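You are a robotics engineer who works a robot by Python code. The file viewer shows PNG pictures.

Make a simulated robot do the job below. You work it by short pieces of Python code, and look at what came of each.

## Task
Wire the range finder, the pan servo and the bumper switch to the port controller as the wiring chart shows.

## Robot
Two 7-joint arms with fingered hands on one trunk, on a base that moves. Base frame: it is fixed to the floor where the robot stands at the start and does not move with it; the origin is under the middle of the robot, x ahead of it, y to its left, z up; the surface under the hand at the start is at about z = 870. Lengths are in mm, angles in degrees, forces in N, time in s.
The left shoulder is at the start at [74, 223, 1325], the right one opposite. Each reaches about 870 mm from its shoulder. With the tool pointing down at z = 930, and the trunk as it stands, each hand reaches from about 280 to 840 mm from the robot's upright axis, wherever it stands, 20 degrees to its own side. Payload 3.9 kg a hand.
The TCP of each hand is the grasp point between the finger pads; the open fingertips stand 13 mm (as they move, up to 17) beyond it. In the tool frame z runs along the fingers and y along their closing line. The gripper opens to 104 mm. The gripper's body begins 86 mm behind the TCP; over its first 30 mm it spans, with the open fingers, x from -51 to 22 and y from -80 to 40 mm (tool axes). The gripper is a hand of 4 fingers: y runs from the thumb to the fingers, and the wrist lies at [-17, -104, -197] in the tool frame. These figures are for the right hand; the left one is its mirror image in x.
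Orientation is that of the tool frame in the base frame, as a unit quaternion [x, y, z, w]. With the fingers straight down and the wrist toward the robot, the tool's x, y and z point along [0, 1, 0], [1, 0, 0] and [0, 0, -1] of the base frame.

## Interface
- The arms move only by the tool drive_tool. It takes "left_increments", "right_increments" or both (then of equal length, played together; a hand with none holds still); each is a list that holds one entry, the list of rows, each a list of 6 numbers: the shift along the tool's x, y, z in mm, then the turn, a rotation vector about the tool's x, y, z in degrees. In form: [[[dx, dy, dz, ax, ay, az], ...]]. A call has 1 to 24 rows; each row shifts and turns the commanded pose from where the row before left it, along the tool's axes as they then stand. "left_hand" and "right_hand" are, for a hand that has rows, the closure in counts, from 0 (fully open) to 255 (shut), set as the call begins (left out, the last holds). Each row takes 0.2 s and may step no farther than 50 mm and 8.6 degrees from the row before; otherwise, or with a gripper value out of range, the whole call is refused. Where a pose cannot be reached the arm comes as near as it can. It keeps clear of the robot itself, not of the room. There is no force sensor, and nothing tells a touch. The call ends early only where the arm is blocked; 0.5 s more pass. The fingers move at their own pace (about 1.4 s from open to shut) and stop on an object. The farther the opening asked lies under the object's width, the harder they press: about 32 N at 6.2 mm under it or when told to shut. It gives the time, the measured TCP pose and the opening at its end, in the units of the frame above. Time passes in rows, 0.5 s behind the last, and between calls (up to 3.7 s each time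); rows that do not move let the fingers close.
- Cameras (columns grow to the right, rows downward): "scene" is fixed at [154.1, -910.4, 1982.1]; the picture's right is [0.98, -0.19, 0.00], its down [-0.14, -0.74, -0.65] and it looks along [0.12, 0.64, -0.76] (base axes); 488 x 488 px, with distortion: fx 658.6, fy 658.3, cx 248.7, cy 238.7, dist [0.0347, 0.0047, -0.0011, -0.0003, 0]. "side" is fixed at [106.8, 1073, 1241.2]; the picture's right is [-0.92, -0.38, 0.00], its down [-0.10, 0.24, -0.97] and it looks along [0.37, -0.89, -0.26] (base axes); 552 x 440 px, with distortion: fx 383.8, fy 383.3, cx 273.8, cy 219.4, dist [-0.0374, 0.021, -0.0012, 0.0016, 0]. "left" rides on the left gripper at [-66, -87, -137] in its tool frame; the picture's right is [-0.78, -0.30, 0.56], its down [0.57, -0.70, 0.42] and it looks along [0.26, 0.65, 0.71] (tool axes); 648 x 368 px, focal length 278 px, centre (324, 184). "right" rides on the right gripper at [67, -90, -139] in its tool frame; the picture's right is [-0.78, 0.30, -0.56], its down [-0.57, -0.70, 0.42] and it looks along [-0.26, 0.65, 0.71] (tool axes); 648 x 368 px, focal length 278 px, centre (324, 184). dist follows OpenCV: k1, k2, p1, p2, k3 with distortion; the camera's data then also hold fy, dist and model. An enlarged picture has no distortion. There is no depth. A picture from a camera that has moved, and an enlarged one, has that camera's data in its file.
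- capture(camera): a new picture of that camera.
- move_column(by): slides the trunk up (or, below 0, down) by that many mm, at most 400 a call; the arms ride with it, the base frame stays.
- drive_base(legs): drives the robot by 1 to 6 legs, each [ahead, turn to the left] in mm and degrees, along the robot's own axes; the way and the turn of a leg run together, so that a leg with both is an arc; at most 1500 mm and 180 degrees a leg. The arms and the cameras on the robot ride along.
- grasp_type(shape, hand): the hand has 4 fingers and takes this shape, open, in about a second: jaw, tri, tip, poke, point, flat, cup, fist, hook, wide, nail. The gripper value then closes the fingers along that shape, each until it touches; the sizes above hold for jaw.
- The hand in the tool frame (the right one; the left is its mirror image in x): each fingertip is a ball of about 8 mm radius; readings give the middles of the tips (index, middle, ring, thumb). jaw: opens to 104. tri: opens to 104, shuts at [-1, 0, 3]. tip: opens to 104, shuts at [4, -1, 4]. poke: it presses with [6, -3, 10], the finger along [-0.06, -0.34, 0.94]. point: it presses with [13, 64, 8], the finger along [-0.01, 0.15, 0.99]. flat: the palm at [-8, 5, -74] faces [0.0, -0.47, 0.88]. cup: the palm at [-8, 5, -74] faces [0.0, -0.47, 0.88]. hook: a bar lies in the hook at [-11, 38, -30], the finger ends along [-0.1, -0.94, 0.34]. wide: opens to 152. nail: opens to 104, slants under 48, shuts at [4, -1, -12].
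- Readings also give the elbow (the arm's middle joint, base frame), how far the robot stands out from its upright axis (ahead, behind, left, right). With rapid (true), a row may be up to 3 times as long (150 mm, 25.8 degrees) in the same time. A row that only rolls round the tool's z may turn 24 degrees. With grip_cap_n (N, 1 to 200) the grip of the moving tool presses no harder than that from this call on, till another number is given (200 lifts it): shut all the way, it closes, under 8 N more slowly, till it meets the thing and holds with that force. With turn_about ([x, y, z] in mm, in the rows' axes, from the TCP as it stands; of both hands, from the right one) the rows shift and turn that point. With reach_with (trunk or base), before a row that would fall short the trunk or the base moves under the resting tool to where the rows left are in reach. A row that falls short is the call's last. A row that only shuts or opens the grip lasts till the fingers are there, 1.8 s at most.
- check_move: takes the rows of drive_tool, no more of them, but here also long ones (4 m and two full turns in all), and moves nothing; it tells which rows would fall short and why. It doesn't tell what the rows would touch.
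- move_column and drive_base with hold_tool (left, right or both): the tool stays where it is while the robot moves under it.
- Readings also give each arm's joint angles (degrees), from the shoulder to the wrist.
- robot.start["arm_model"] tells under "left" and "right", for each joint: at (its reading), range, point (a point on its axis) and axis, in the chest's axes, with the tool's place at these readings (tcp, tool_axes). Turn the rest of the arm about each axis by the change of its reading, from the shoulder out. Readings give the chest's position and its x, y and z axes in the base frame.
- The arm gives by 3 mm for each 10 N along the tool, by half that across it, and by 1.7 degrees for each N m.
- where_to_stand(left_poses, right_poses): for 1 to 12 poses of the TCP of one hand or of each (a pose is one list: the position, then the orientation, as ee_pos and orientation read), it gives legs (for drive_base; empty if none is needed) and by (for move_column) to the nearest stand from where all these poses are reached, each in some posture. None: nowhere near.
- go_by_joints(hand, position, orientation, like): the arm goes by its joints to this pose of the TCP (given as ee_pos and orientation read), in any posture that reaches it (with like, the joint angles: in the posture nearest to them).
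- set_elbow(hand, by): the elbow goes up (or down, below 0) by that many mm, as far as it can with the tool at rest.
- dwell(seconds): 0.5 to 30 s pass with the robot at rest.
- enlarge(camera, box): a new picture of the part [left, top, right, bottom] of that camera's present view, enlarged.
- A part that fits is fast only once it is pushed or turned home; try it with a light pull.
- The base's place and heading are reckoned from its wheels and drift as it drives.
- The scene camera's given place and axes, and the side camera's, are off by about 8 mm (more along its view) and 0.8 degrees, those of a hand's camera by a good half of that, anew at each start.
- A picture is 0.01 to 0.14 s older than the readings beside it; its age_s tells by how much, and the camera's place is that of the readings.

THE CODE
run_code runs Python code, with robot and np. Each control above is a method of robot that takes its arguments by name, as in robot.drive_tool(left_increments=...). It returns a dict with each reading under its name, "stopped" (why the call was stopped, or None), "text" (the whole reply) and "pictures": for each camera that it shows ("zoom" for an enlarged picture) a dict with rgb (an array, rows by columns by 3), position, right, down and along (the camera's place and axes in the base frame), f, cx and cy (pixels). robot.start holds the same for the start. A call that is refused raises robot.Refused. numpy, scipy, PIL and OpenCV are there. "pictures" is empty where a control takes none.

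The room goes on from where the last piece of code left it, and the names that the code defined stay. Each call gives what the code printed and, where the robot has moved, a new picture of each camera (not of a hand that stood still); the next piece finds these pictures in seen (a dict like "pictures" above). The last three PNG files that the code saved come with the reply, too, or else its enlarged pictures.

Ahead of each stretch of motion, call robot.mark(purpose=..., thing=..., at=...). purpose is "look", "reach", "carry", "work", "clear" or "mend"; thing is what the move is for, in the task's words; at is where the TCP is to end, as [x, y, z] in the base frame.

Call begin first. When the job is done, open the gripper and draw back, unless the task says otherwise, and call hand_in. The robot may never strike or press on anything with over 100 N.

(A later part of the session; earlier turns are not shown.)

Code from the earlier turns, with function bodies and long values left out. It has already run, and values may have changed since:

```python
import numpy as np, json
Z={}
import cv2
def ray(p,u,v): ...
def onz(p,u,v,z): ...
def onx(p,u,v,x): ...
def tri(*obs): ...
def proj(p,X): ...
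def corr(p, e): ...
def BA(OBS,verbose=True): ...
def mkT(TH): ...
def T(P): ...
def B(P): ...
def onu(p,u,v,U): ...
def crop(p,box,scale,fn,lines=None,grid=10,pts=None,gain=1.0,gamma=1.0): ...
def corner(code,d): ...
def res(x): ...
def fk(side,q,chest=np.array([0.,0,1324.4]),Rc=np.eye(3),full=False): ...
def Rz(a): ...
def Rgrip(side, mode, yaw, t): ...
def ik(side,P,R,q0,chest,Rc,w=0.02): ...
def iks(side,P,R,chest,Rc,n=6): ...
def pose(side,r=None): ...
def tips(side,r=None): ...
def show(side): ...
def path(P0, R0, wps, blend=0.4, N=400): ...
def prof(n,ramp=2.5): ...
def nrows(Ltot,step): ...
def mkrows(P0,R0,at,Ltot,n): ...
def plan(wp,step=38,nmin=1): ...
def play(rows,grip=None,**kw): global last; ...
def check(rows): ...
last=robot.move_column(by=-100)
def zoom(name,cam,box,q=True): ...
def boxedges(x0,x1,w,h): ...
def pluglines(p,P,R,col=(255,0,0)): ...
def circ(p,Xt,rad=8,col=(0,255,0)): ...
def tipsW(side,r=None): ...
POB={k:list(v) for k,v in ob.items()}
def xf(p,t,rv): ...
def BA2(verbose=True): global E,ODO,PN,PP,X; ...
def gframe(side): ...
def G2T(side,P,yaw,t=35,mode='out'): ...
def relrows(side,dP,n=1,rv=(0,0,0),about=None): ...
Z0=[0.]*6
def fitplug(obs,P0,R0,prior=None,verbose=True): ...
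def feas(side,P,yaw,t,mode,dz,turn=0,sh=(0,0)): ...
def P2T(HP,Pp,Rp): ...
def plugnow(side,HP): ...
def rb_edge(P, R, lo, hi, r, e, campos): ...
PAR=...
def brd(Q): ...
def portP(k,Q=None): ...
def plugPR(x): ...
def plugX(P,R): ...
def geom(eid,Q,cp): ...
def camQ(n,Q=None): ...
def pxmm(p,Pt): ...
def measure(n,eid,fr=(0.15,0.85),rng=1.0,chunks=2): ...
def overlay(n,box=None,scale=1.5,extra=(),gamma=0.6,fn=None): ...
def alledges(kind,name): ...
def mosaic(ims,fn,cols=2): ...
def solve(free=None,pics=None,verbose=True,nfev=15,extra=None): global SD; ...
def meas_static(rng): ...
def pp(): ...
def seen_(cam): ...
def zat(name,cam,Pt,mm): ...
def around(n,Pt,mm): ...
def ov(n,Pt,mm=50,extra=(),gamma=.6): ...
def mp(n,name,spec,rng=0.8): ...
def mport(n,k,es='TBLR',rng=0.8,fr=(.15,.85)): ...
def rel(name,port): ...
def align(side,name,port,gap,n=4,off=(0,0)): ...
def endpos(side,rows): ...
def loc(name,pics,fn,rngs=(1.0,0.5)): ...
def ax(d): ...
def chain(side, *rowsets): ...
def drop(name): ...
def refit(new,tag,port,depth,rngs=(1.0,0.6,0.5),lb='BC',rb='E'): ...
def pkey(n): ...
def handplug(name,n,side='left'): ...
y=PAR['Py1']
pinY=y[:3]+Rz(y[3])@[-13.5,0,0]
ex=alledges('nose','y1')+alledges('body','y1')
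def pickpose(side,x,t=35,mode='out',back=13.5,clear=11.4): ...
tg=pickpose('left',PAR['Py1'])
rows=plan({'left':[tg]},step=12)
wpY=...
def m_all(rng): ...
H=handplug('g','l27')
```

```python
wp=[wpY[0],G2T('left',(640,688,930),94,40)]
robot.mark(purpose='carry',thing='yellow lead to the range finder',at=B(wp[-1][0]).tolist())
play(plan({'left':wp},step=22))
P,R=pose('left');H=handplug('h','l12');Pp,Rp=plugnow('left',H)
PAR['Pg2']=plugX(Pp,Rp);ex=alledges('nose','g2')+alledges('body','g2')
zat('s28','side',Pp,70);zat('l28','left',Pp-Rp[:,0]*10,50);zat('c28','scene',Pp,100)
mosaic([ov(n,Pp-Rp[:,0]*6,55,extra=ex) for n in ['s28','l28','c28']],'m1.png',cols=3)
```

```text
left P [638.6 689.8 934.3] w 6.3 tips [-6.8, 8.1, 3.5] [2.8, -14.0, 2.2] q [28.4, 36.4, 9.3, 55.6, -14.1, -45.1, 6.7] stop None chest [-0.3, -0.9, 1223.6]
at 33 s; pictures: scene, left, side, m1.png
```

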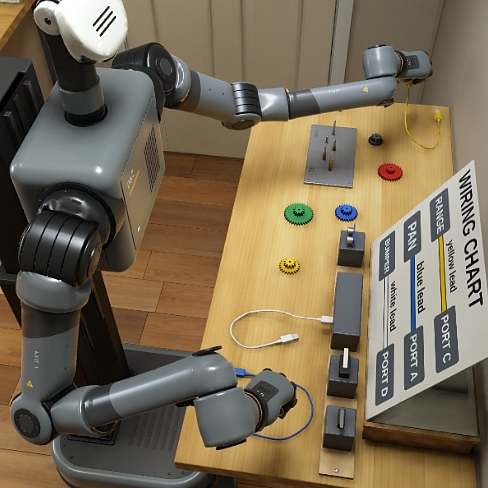

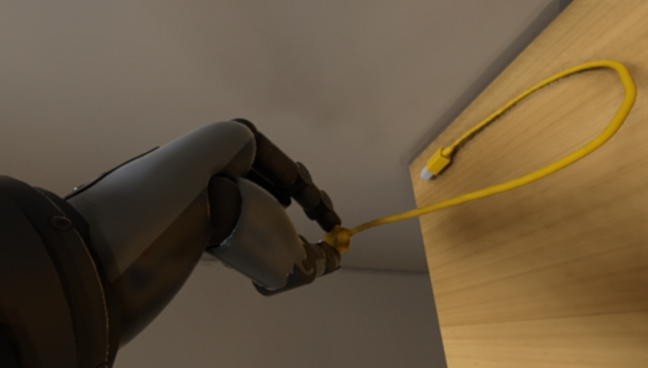

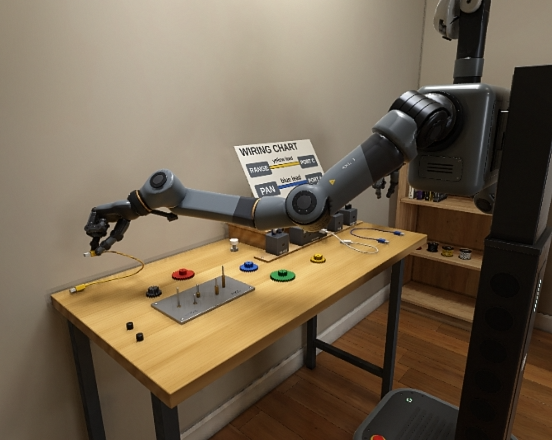

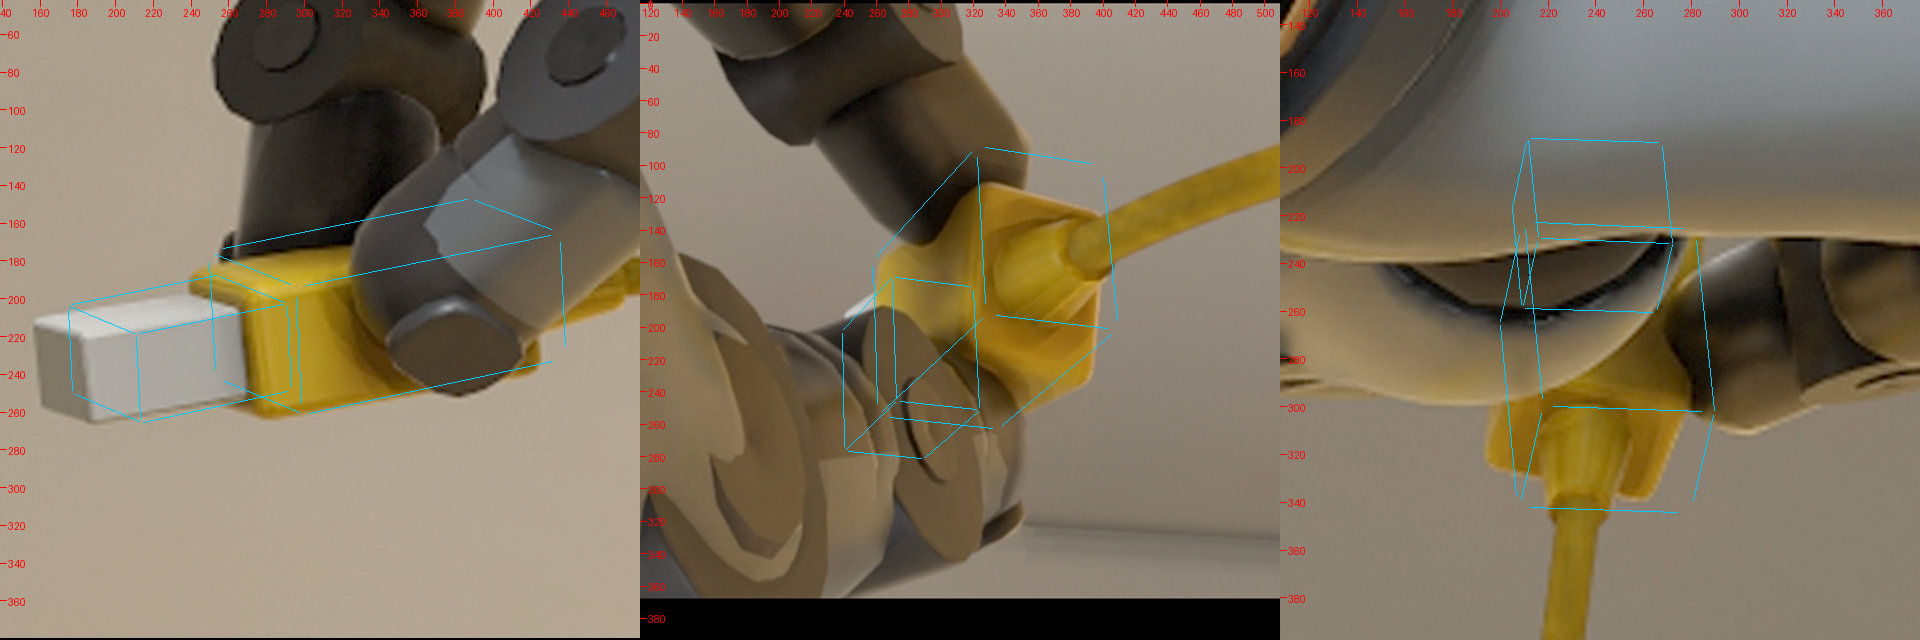

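```python
POB['g2']=[('s28','nFRT',156,210),('s28','nFLT',181,216),('s28','nFLB',187,266),('s28','nFRB',160,257),('s28','bFRT',238,185),('s28','bFLB',278,264),('s28','bRLB',424,240),('l28','bRRT',326,109),('l28','bFRT',259,160),('l28','bRLB',393,235),('l28','bRRB',401,131),('c28','bRLB',194,325),('c28','bRRB',262,340),('c28','bRRT',281,291)]
PAR[('N',pkey('l28'))]=np.zeros(6)
for n in ('s28','c28'): PAR[('O',n)]=np.zeros(2)
solve(['Pg2',('N',pkey('l28')),('O','s28'),('O','c28')],pics={'s28','l28','c28'});print(PAR['Pg2'],PAR[('O','s28')],PAR[('O','c28')])
H2=handplug('g2','l28');print('tips in plug frame',(tips('left')[[0,3]]-H2[0])@H2[1]);print(H2[0],np.round(H2[1],2).tolist());Hg=handplug('g','l27');print(Hg[0],np.round(Hg[1],2).tolist())
del POB['g2']
zoom('l28b','left',[305,205,375,265]);Z['l27b']=Z['l27']
def toolcrop(n):
    p=Z[n];k=p['f']/278.5;u0=p['cx']+(300-324)*k;v0=p['cy']+(200-184)*k
    return crop(p,(int(u0),int(v0),int(u0+70*k),int(v0+70*k)),560/(70*k),'',grid=0,gamma=.55)
mosaic([toolcrop(n) for n in ['l12','l27','l28']]+[ov(n,PAR['Pg2'][:3],55,extra=ex) for n in ['s28','l28','c28']],'m1.png',cols=3)
```

```text
med res 0.39 n 28 outliers []
[638.5 704.3 925.8  87.4  -5.9   8.2] [6.9 0.2] [ 0.4 -2.2]
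tips in plug frame [[-14.1  -9.8   6.4]
 [-15.1  14.3   5.2]]
[ 5.3  2.2 15.9] [[0.76, 0.45, 0.47], [0.34, -0.89, 0.31], [0.56, -0.07, -0.83]]
[ 4.  -0.  15.7] [[0.71, 0.43, 0.56], [0.36, -0.9, 0.25], [0.61, 0.03, -0.79]]
at 34 s; pictures: m1.png
```

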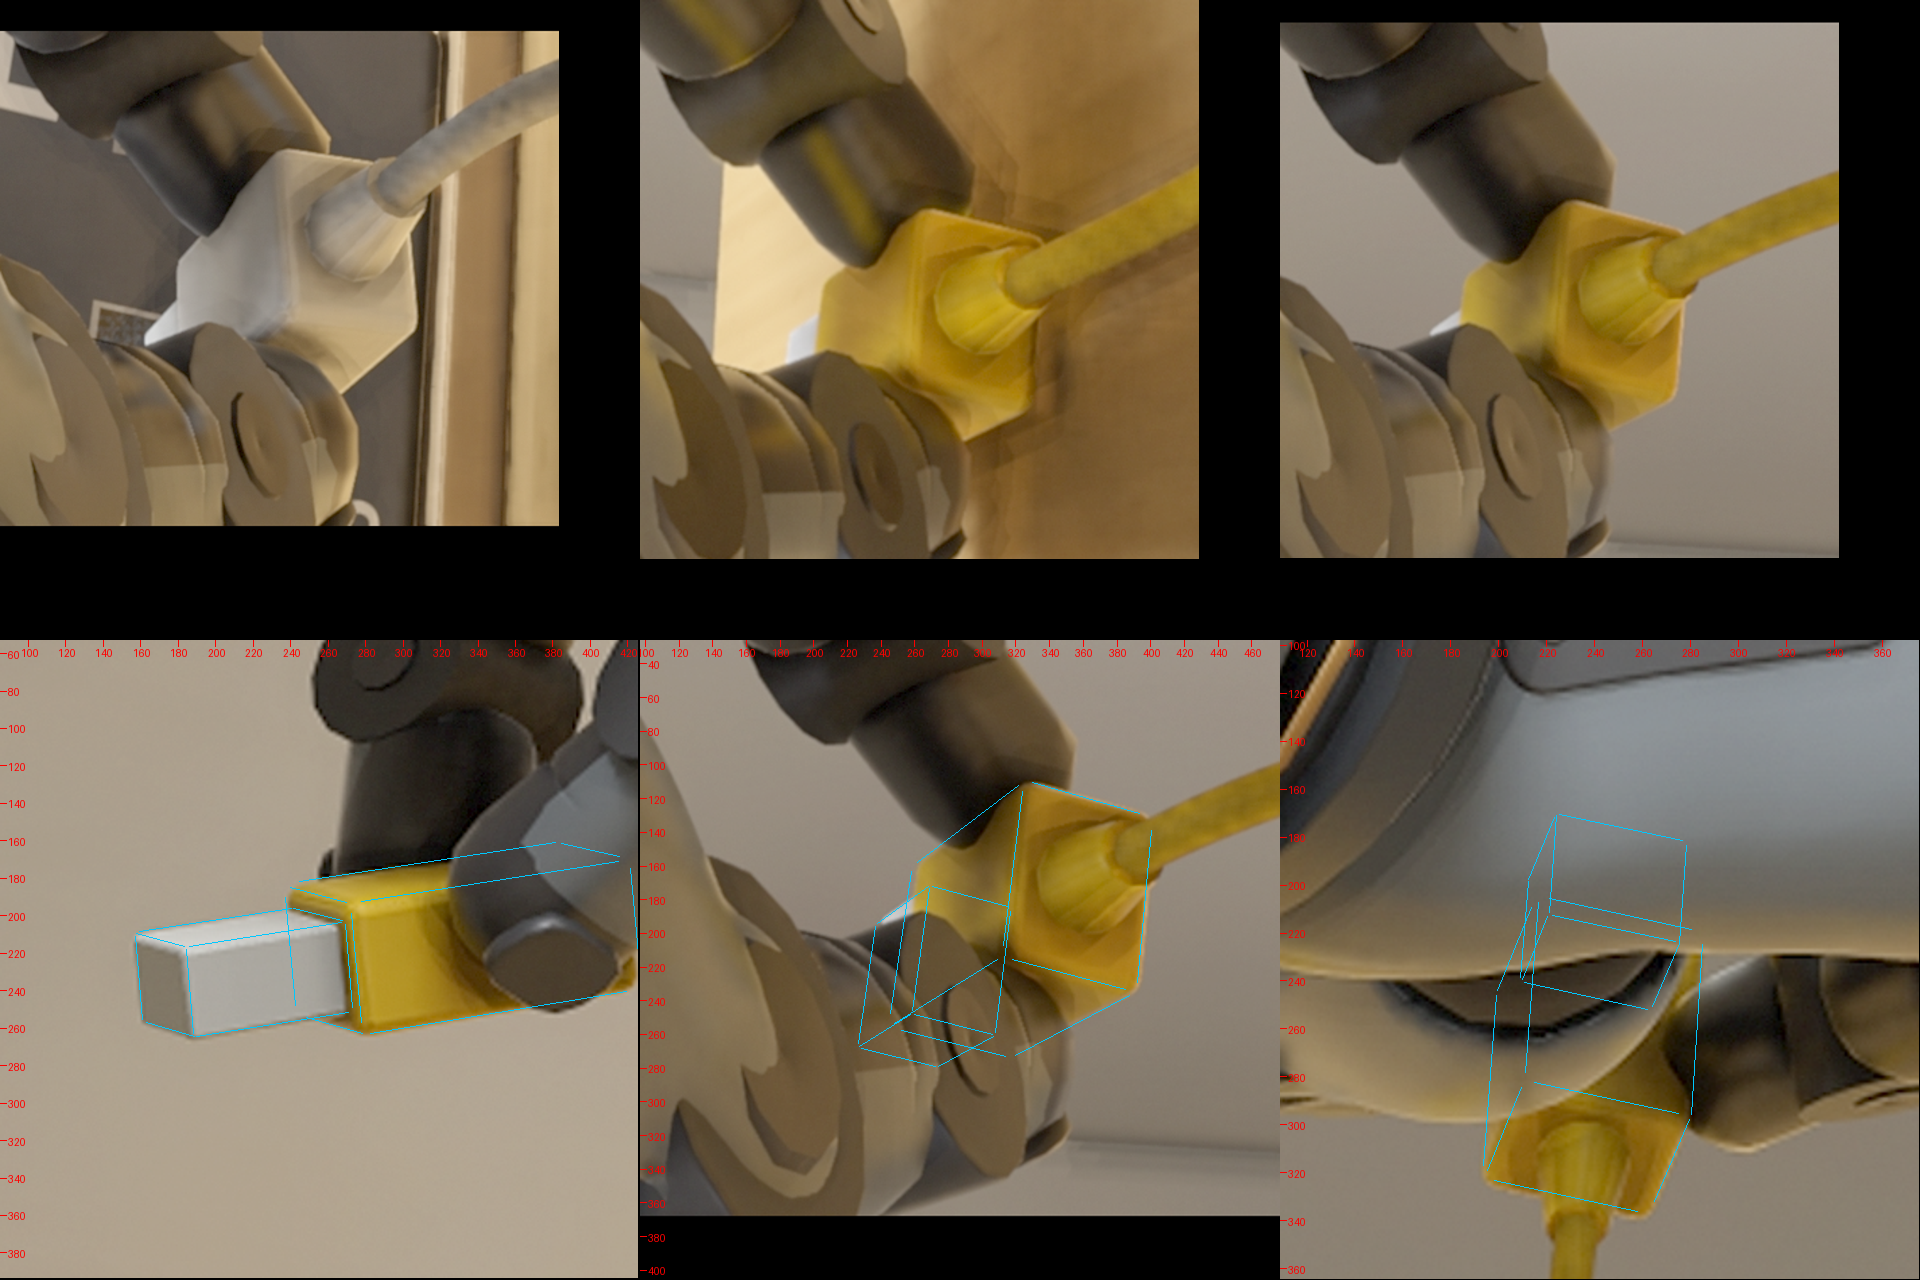

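```python
wpA=[G2T('left',(690,710,1100),78,50),G2T('left',(712,730,1190),70,52)]
check(plan({'left':wpA},step=30))
wpB=[G2T('left',(700,715,1275),66,52),G2T('left',(520,430,1280),25,50),G2T('left',(480,200,1275),-5,45),G2T('left',(495,20,1262),-22,42)]
check(plan({'left':wpA+wpB},step=40))
wpC=[G2T('left',(490,20,1170),-22,38),G2T('left',(430,60,1060),-25,35),G2T('left',(410,130,950),-18,35),G2T('left',(445,168,860),0,35)]
check(plan({'left':wpA+wpB+wpC},step=45))
```

```text
12 rows: every row is in reach
left fingertips at the last pose, as now bent (base frame): [[922.0, 447.0, 1190.0], [884.0, 427.0, 1238.0], [882.0, 436.0, 1256.0], [902.0, 462.0, 1189.0]]
31 rows: every row is in reach
left fingertips at the last pose, as now bent (base frame): [[468.0, -154.0, 1261.0], [456.0, -122.0, 1316.0], [468.0, -122.0, 1333.0], [484.0, -135.0, 1261.0]]
38 rows: every row is in reach
left fingertips at the last pose, as now bent (base frame): [[474.0, 0.0, 859.0], [457.0, 23.0, 917.0], [470.0, 27.0, 933.0], [481.0, 24.0, 859.0]]
at 34 s; pictures: scene, side
```

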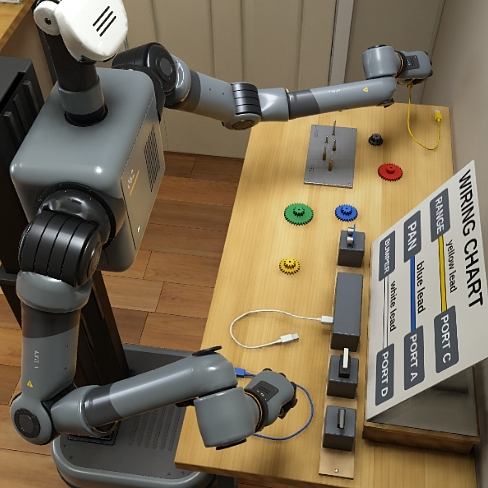

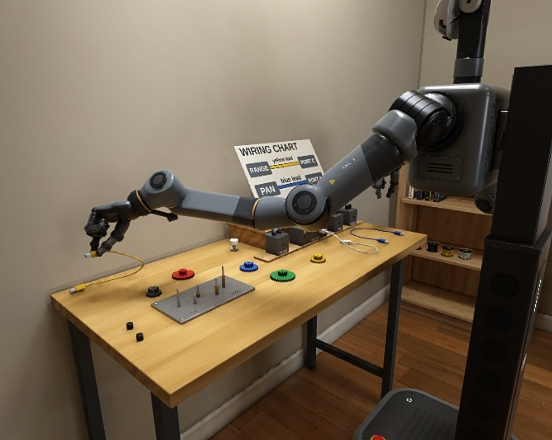

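```python
wpA=[G2T('left',(672,715,1100),82,48),G2T('left',(675,720,1200),78,50),G2T('left',(665,705,1275),74,52)]
robot.mark(purpose='carry',thing='yellow lead to the range finder',at=B(wpA[-1][0]).tolist())
rows=plan({'left':wpA},step=19);check(rows)
play(rows)
zoom('s29','side',[40,60,260,320]);zoom('c29','scene',[330,0,488,190])
```

```text
21 rows: every row is in reach
left fingertips at the last pose, as now bent (base frame): [[870.0, 439.0, 1274.0], [834.0, 417.0, 1323.0], [830.0, 426.0, 1341.0], [849.0, 453.0, 1273.0]]
left P [ 668.2  705.5 1281.1] w 6.2 tips [-6.8, 8.1, 3.5] [0.7, -15.4, 2.2] q [51.6, 57.8, 6.6, 63.0, 19.3, -60.4, -34.3] stop None chest [-0.2, -0.7, 1223.6]
at 39 s; pictures: scene, left, side, 192_zoom.png, 193_zoom.png
```

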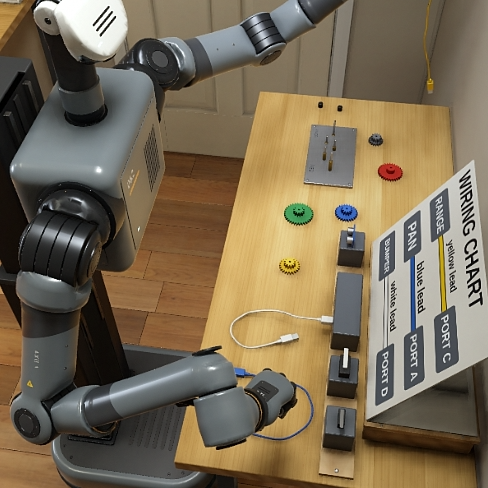

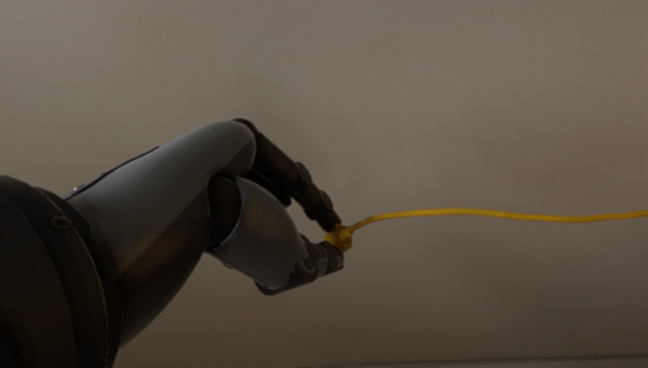

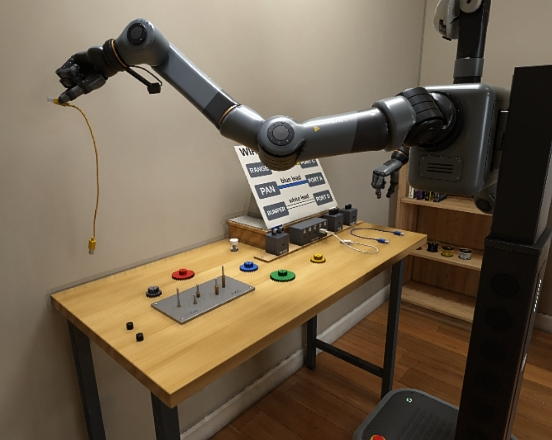

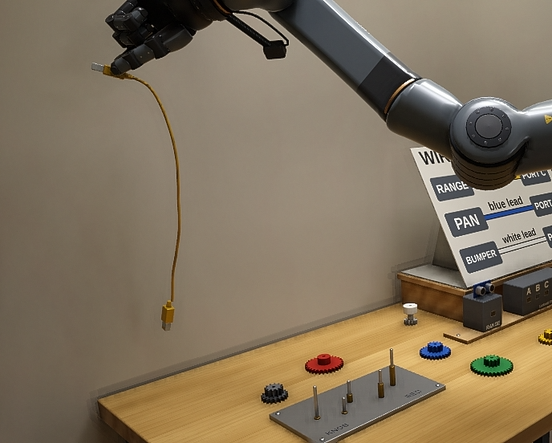

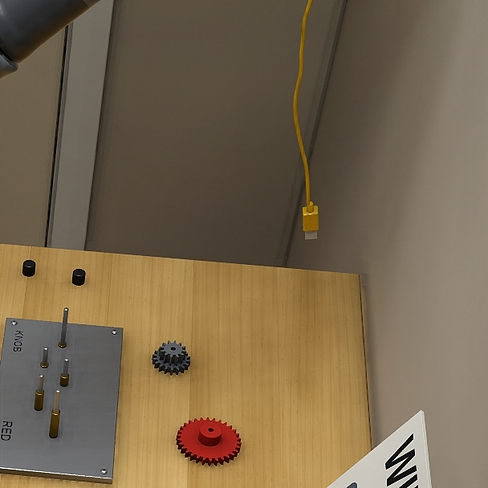

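```python
Xh,e=tri((camQ('s29'),166,330),(camQ('c29'),311,238));Xh=T(Xh);P,R=pose('left');print(Xh,e,Xh-P,Rz(-74)@(Xh-P))
zat('s30','side',Xh+[0,0,20],70);zat('c30','scene',Xh+[0,0,20],100)
mosaic([ov(n,Xh+[0,0,20],70) for n in ['s30','c30']],'m1.png')
```

```text
[695.5 680.3 904.5] [1. 1.] [  27.3  -25.2 -376.6] [ -16.7  -33.2 -376.6]
at 42 s; pictures: m1.png
```

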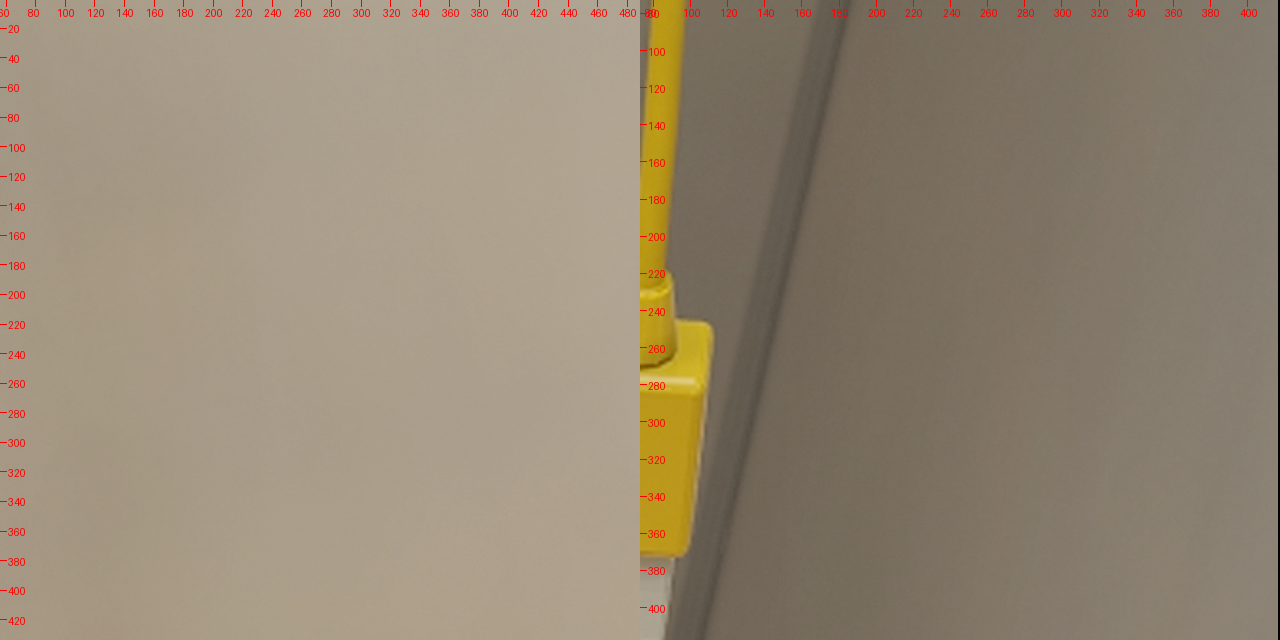

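```python
def yellowtip(cam,box):
    p=zoom({'scene':'cx','side':'sx'}[cam],cam,box);a=p['rgb'].astype(int)
    msk=(a[...,0]>120)&(a[...,2]<0.33*a[...,0])&(a[...,1]>0.6*a[...,0])
    msk=cv2.erode(msk.astype(np.uint8),np.ones((7,7),np.uint8))>0
    v,u=np.nonzero(msk);return camQ({'scene':'cx','side':'sx'}[cam]),u.mean(),v.mean()
a=yellowtip('side',[50,200,160,275]);b=yellowtip('scene',[385,45,465,125]);Xh,e=tri(a,b);Xh=T(Xh);print(Xh,e,Rz(-74)@(Xh-pose('left')[0]),robot.capture(camera='left')['text'][:200])
mosaic([ov(n,Xh,70) for n in ['sx','cx']],'m1.png')
```

```text
[654.1 654.4 932.5] [6.6 6.6] [ -53.    -0.5 -348.6] taken
at 42 s; pictures: m1.png
```

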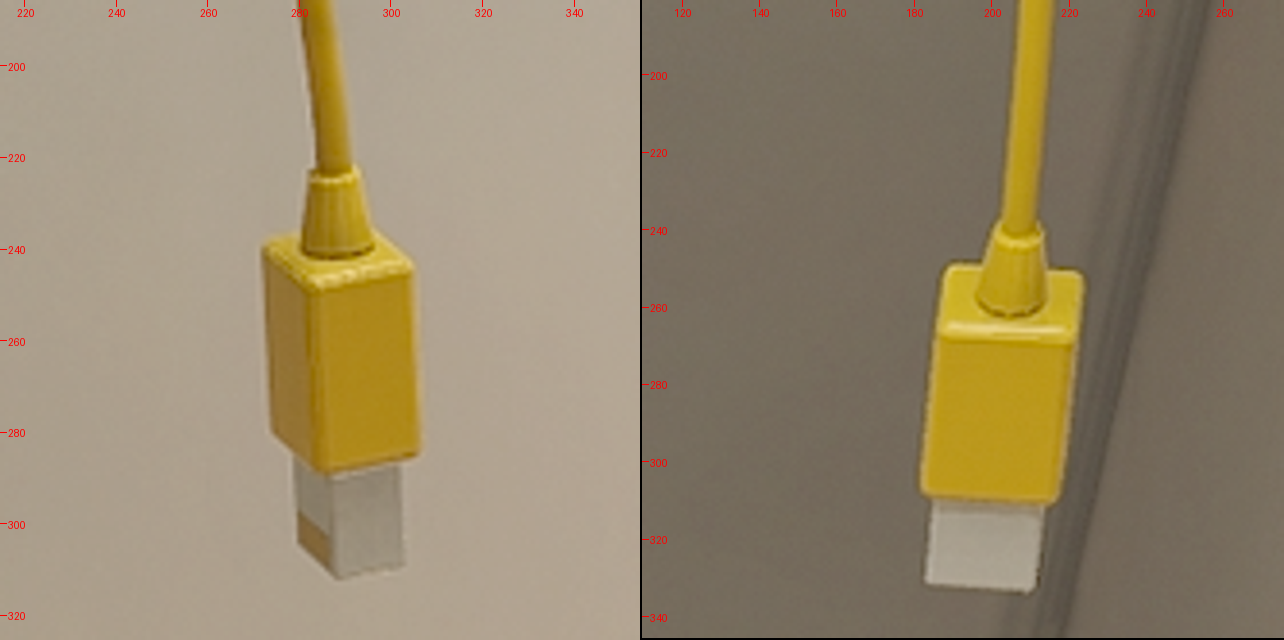

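```python
wpB=[G2T('left',(520,450,1272),30,50),G2T('left',(475,200,1262),-8,47),G2T('left',(480,20,1225),-28,45)]
robot.mark(purpose='carry',thing='yellow lead to the range finder',at=B(wpB[-1][0]).tolist())
rows=plan({'left':wpB},step=40);check(rows)
play(rows)
```

```text
21 rows: every row is in reach
left fingertips at the last pose, as now bent (base frame): [[451.0, -147.0, 1222.0], [441.0, -112.0, 1275.0], [452.0, -113.0, 1292.0], [469.0, -131.0, 1223.0]]
left P [ 479.9   18.6 1228.5] w 6.9 tips [-7.0, 9.1, 4.7] [-0.5, -15.2, 1.8] q [40.3, 31.2, -7.0, 136.9, 75.0, -83.8, -40.9] stop None chest [-0.4, -0.9, 1223.7]
at 47 s; pictures: scene, left, side
```

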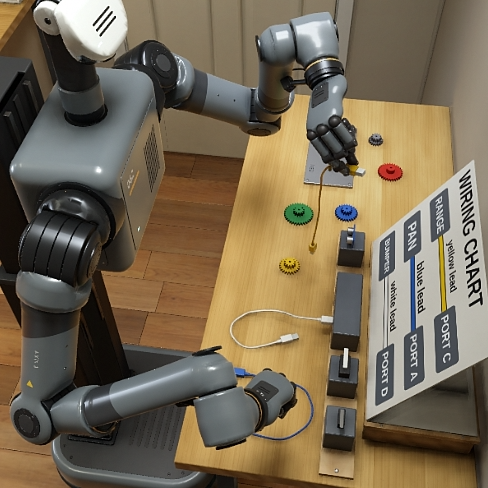

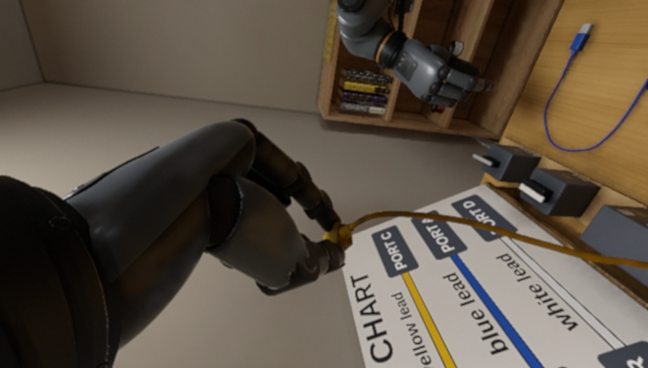

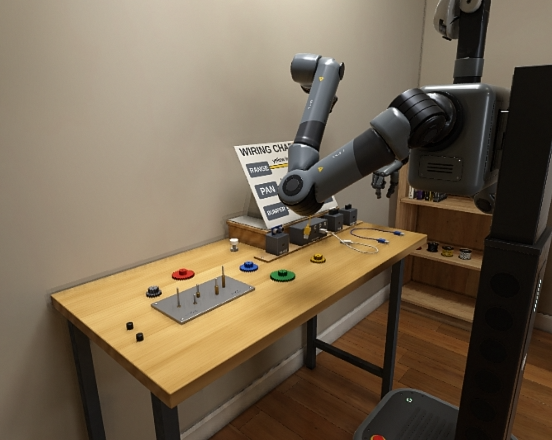

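```python
zoom('sx','side',[280,200,345,252]);zoom('cx','scene',[275,215,365,305]);r=robot.capture(camera='right');Z['rx']=r['pictures']['right']
mosaic([crop(Z[n],(0,0)+Z[n]['rgb'].shape[1::-1],1.3,'',grid=20,gamma=.7) for n in ['sx','cx','rx']],'m1.png')
```

```text
at 50 s; pictures: m1.png
```

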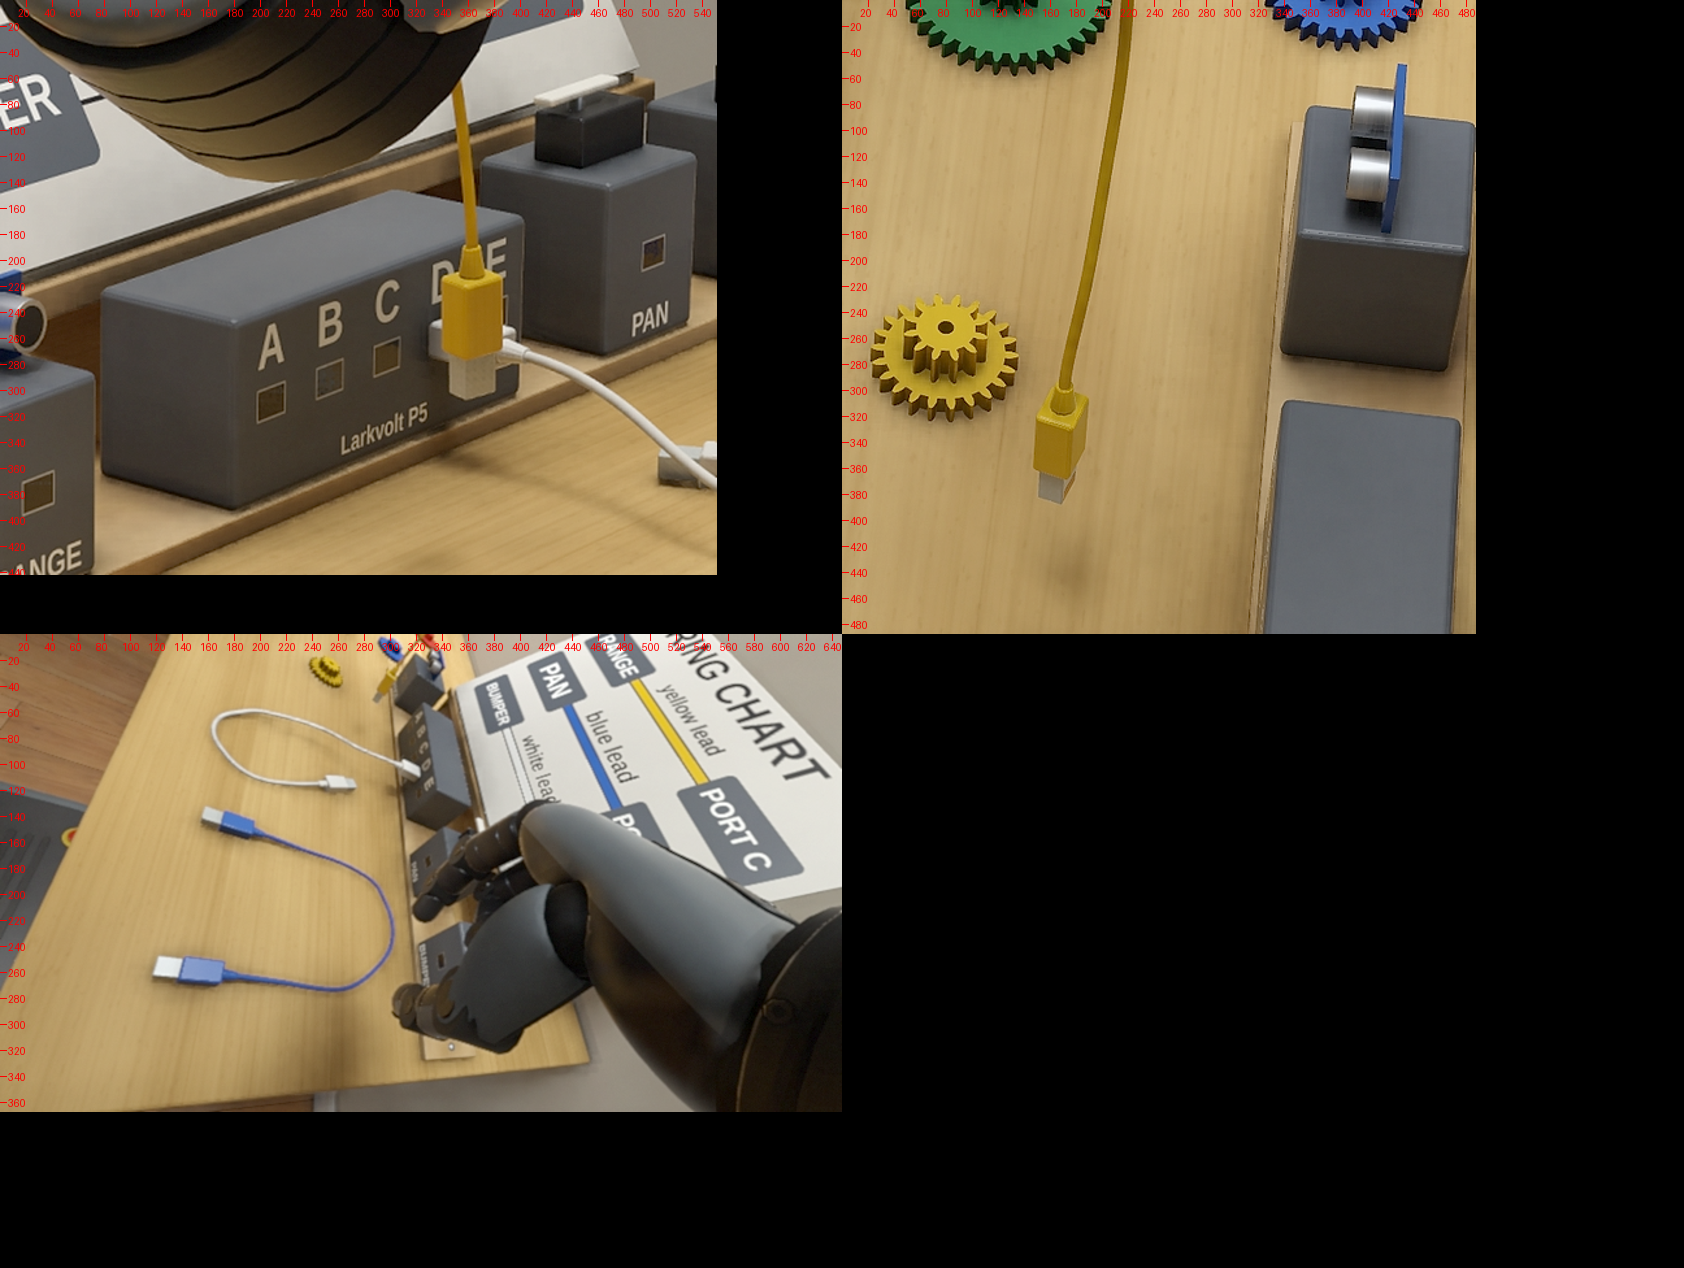

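```python
Xh,e=tri((camQ('sx'),363,303),(camQ('cx'),160,381));Xh=T(Xh);P,R=pose('left');print(Xh,e)
pin0=P+R@gframe('left')[0];d=np.array([442,42,800])-Xh;print(pin0,d)
td=pin0+d
wpC=[G2T('left',td+[0,0,-2],-28,45),G2T('left',td+[-50,18,-22],-30,43),G2T('left',td+[-85,32,-85],-33,40),G2T('left',td+[-100,50,-160],-35,38)]
rows=plan({'left':wpC},step=18);check(rows);print([w[0] for w in wpC])
wpD=[G2T('left',(400,140,930),-20,35),G2T('left',(440,168,860),0,35)]
check(plan({'left':wpC+wpD},step=30))
```

```text
[424.5  44.  851.9] [1.4 1.4]
[ 479.2   19.2 1223.5] [ 17.5  -2.  -51.9]
18 rows: left hand would fall short: row 13 (row 13: joint 4, 5 at its end (1 is at the shoulder); short by 17.0 mm and 1.0 degrees; another posture of the arm reaches the last pose; with reach_with the robot looks for a place from which the rows are in reach)
left fingertips at the last pose, as now bent (base frame): [[387.0, -75.0, 1010.0], [386.0, -43.0, 1067.0], [397.0, -46.0, 1083.0], [406.0, -60.0, 1012.0]]
[array([ 497.5,   16.6, 1174.6]), array([ 447.6,   34.5, 1154.5]), array([ 412.8,   48.3, 1091.5]), array([ 397.9,   66.1, 1016.4])]
19 rows: left hand would fall short: row 8 (row 8: joint 4, 5 at its end (1 is at the shoulder); short by 11.0 mm and 0.0 degrees; another posture of the arm reaches the last pose; with reach_with the robot looks for a place from which the rows are in reach)
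left fingertips at the last pose, as now bent (base frame): [[466.0, 3.0, 858.0], [450.0, 27.0, 916.0], [462.0, 31.0, 932.0], [474.0, 26.0, 860.0]]
at 50 s; pictures: scene, side
```

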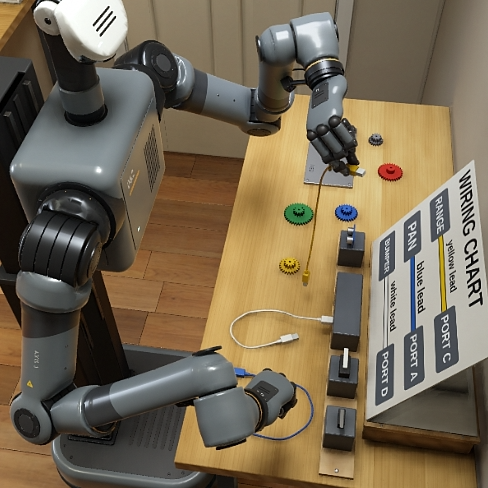

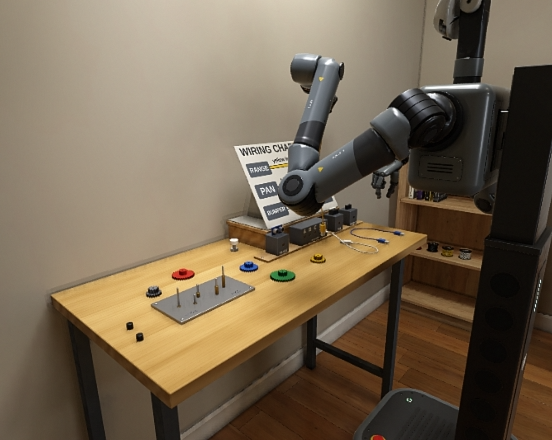

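```python
for var in [[([-50,18,-22],-26,38),([-78,30,-85],-22,30),([-85,55,-160],-15,25)],
            [([-50,18,-22],-28,36),([-80,30,-85],-26,26),([-90,50,-160],-22,20)],
            [([-50,18,-22],-26,40),([-68,28,-85],-22,35),([-72,50,-160],-15,32)]]:
    wpC=[G2T('left',td+[0,0,-2],-28,44)]+[G2T('left',td+a,b,c) for a,b,c in var]
    wpD=[G2T('left',(415,140,930),-8,30),G2T('left',(440,168,860),0,35)]
    check(plan({'left':wpC},step=18));check(plan({'left':wpC+wpD},step=25))
```

```text
17 rows: left hand would fall short: row 15 (row 15: joint 4, 5 at its end (1 is at the shoulder); short by 8.0 mm and 1.0 degrees; another posture of the arm reaches the last pose; with reach_with the robot looks for a place from which the rows are in reach)
left fingertips at the last pose, as now bent (base frame): [[406.0, -77.0, 1010.0], [405.0, -56.0, 1071.0], [420.0, -57.0, 1084.0], [420.0, -57.0, 1012.0]]
21 rows: every row is in reach
left fingertips at the last pose, as now bent (base frame): [[466.0, 3.0, 858.0], [450.0, 27.0, 916.0], [462.0, 31.0, 931.0], [474.0, 26.0, 860.0]]
17 rows: every row is in reach
left fingertips at the last pose, as now bent (base frame): [[398.0, -80.0, 1010.0], [404.0, -62.0, 1072.0], [420.0, -65.0, 1084.0], [414.0, -61.0, 1012.0]]
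21 rows: every row is in reach
left fingertips at the last pose, as now bent (base frame): [[466.0, 3.0, 859.0], [450.0, 27.0, 916.0], [463.0, 31.0, 932.0], [474.0, 26.0, 860.0]]
17 rows: left hand would fall short: row 12, 14 (row 12: joint 4, 5 at its end (1 is at the shoulder); short by 9.0 mm and 1.0 degrees; another posture of the arm reaches the last pose; with reach_with the robot looks for a place from which the rows are in reach)
left fingertips at the last pose, as now bent (base frame): [[416.0, -86.0, 1010.0], [409.0, -60.0, 1069.0], [423.0, -60.0, 1084.0], [430.0, -66.0, 1012.0]]
21 rows: left hand would fall short: row 9, 12 (row 9: joint 4, 5 at its end (1 is at the shoulder); short by 12.0 mm and 1.0 degrees; another posture of the arm reaches the last pose; with reach_with the robot looks for a place from which the rows are in reach)
left fingertips at the last pose, as now bent (base frame): [[466.0, 3.0, 858.0], [450.0, 27.0, 916.0], [462.0, 31.0, 932.0], [474.0, 26.0, 860.0]]
at 50 s; pictures: scene, side
```

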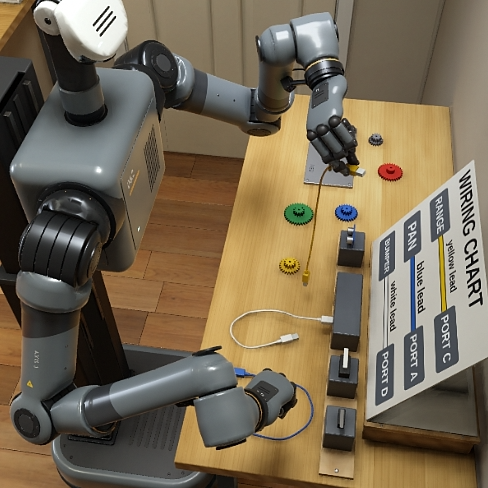

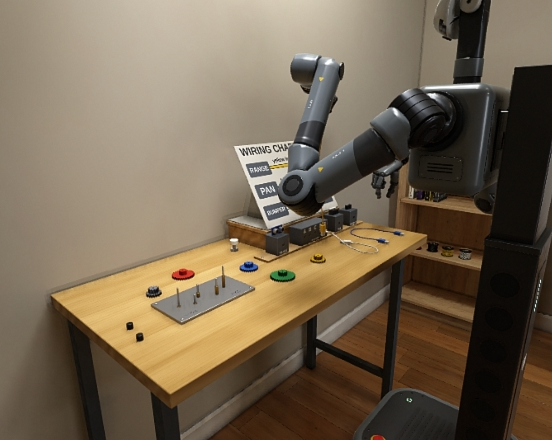

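```python
var=[([-50,18,-22],-28,36),([-80,30,-85],-26,26),([-90,50,-160],-22,20)]
wpC=[G2T('left',td+[0,0,-2],-28,44)]+[G2T('left',td+a,b,c) for a,b,c in var]
robot.mark(purpose='carry',thing='yellow lead to the range finder',at=B(wpC[-1][0]).tolist())
play(plan({'left':wpC},step=18));print(last['left_elbow'])
zoom('sx','side',[280,200,370,280]);zoom('cx','scene',[240,215,365,340])
```

```text
left P [ 408.4   63.9 1015.2] w 6.3 tips [-7.0, 9.1, 4.7] [-0.2, -15.0, 3.4] q [7.3, 14.2, -12.9, 143.7, 55.4, -102.6, -47.9] stop None chest [-0.2, -1.0, 1223.9]
[221.7, 225.0, 949.7]
at 54 s; pictures: scene, left, side, 217_zoom.png, 218_zoom.png
```

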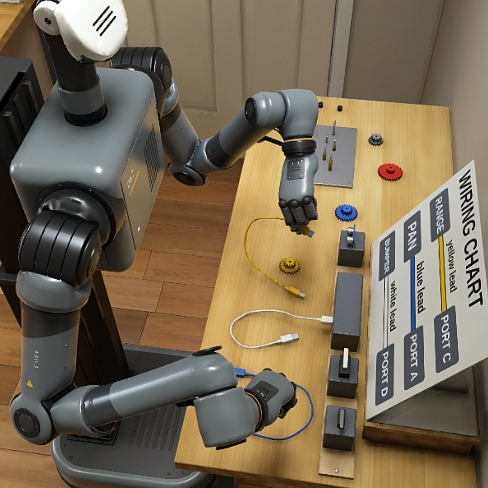

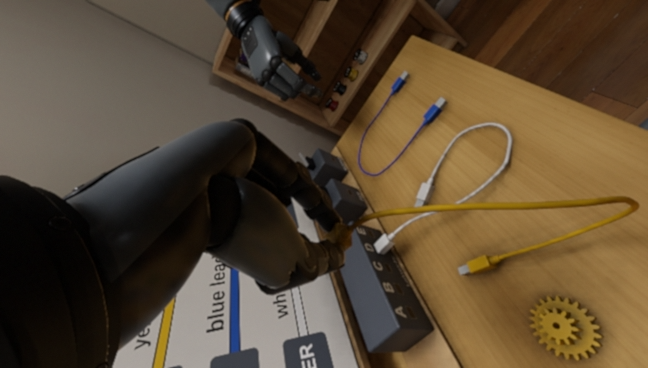

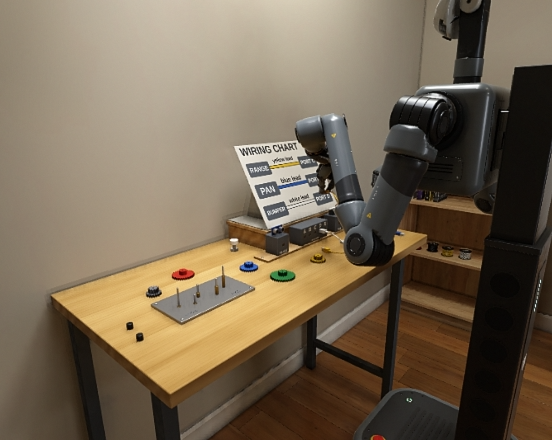

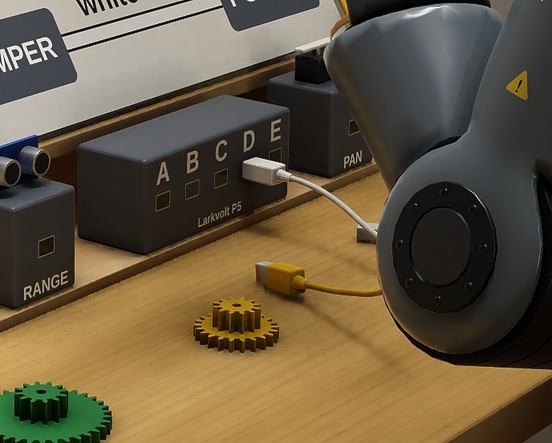

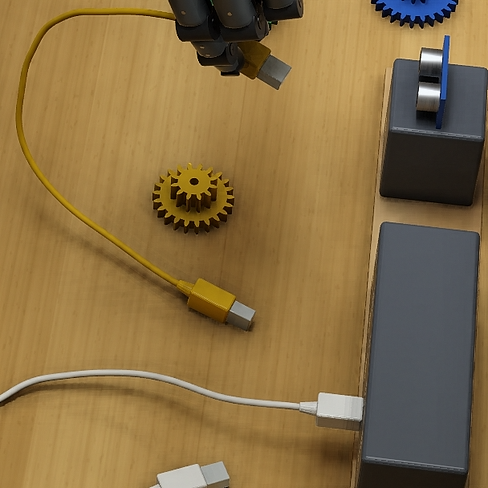

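```python
zoom('l31','left',[300,200,380,270])
Pp,Rp=plugnow('left',H2);PAR['Pg3']=plugX(Pp,Rp);zat('c31','scene',Pp,100)
ex=alledges('nose','g3')+alledges('body','g3')
def m_all(rng):
    mp('c31','g3','nFT nFR nLT:.3,.9 nRT nRB',rng)
    mp('l31','g3','bKR:.1,.5 bKB:.6,.95 bLB:.05,.4 bRT:.75,.98 bFT:.05,.3',rng)
loc('g3',{'c31','l31'},m_all,(2.0,1.0,0.6));H3=handplug('g3','l31');print(PAR['Pg3'],H3[0],np.round(H3[1],2).tolist(),(tips('left')[[0,3]]-H3[0])@H3[1])
mosaic([ov(n,Pp,60,extra=ex) for n in ['c31','l31']],'m1.png')
```

```text
med res 0.52 n 20 outliers []
sd [0.13, 0.45, 0.5, 0.49, 0.58, 1.11]
[ 419.4   61.5 1001.3  -20.4   14.     1.4] [ 6.1 -0.3 16.9] [[0.8, 0.28, 0.53], [0.21, -0.96, 0.2], [0.56, -0.05, -0.83]] [[-15.4 -12.1   5.1]
 [-15.7  12.9   4.9]]
at 54 s; pictures: m1.png
```

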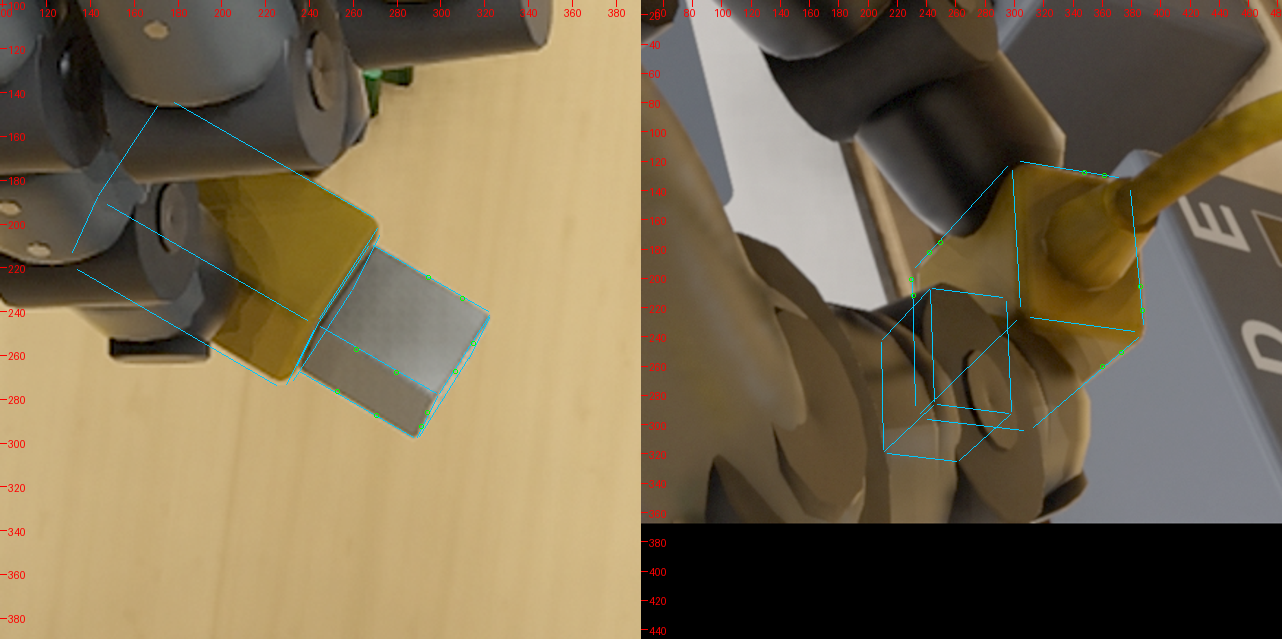

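```python
Rb=brd(PAR)[1];pg=portP('RANGE')+ax(-PAR['pd'][0]-8)
goal=P2T(H3,pg,Rb)
wp=[G2T('left',(412,145,925),-8,28),P2T(H3,pg+[-18,2,8],Rb),goal]
rows=plan({'left':wp},step=25);check(rows)
robot.mark(purpose='carry',thing='yellow lead to the range finder',at=B(goal[0]).tolist())
play(rows)
Pp,Rp=plugnow('left',H3);PAR['Pg4']=plugX(Pp,Rp);c=portP('RANGE')+[-10,0,0]
zat('s32','side',c,75);zat('c32','scene',c,110);zat('l32','left',c-[18,0,0],50);zat('r32','right',c,90)
ex=alledges('nose','g4')+alledges('body','g4')+alledges('port','RANGE')
mosaic([ov(n,c-[6,0,0],60,extra=ex) for n in ['s32','c32','r32','l32']],'m1.png')
```

```text
11 rows: every row is in reach
left fingertips at the last pose, as now bent (base frame): [[479.0, 0.0, 845.0], [465.0, 25.0, 903.0], [478.0, 29.0, 918.0], [487.0, 24.0, 845.0]]
left P [411.7 112.2 964.2] w 6.3 tips [-7.0, 9.1, 4.7] [-0.2, -15.0, 3.4] q [-7.5, -9.8, -6.9, 143.8, 34.9, -107.5, -73.4] stop None chest [0.4, -0.7, 1224.3]
at 56 s; pictures: scene, left, side, m1.png
```

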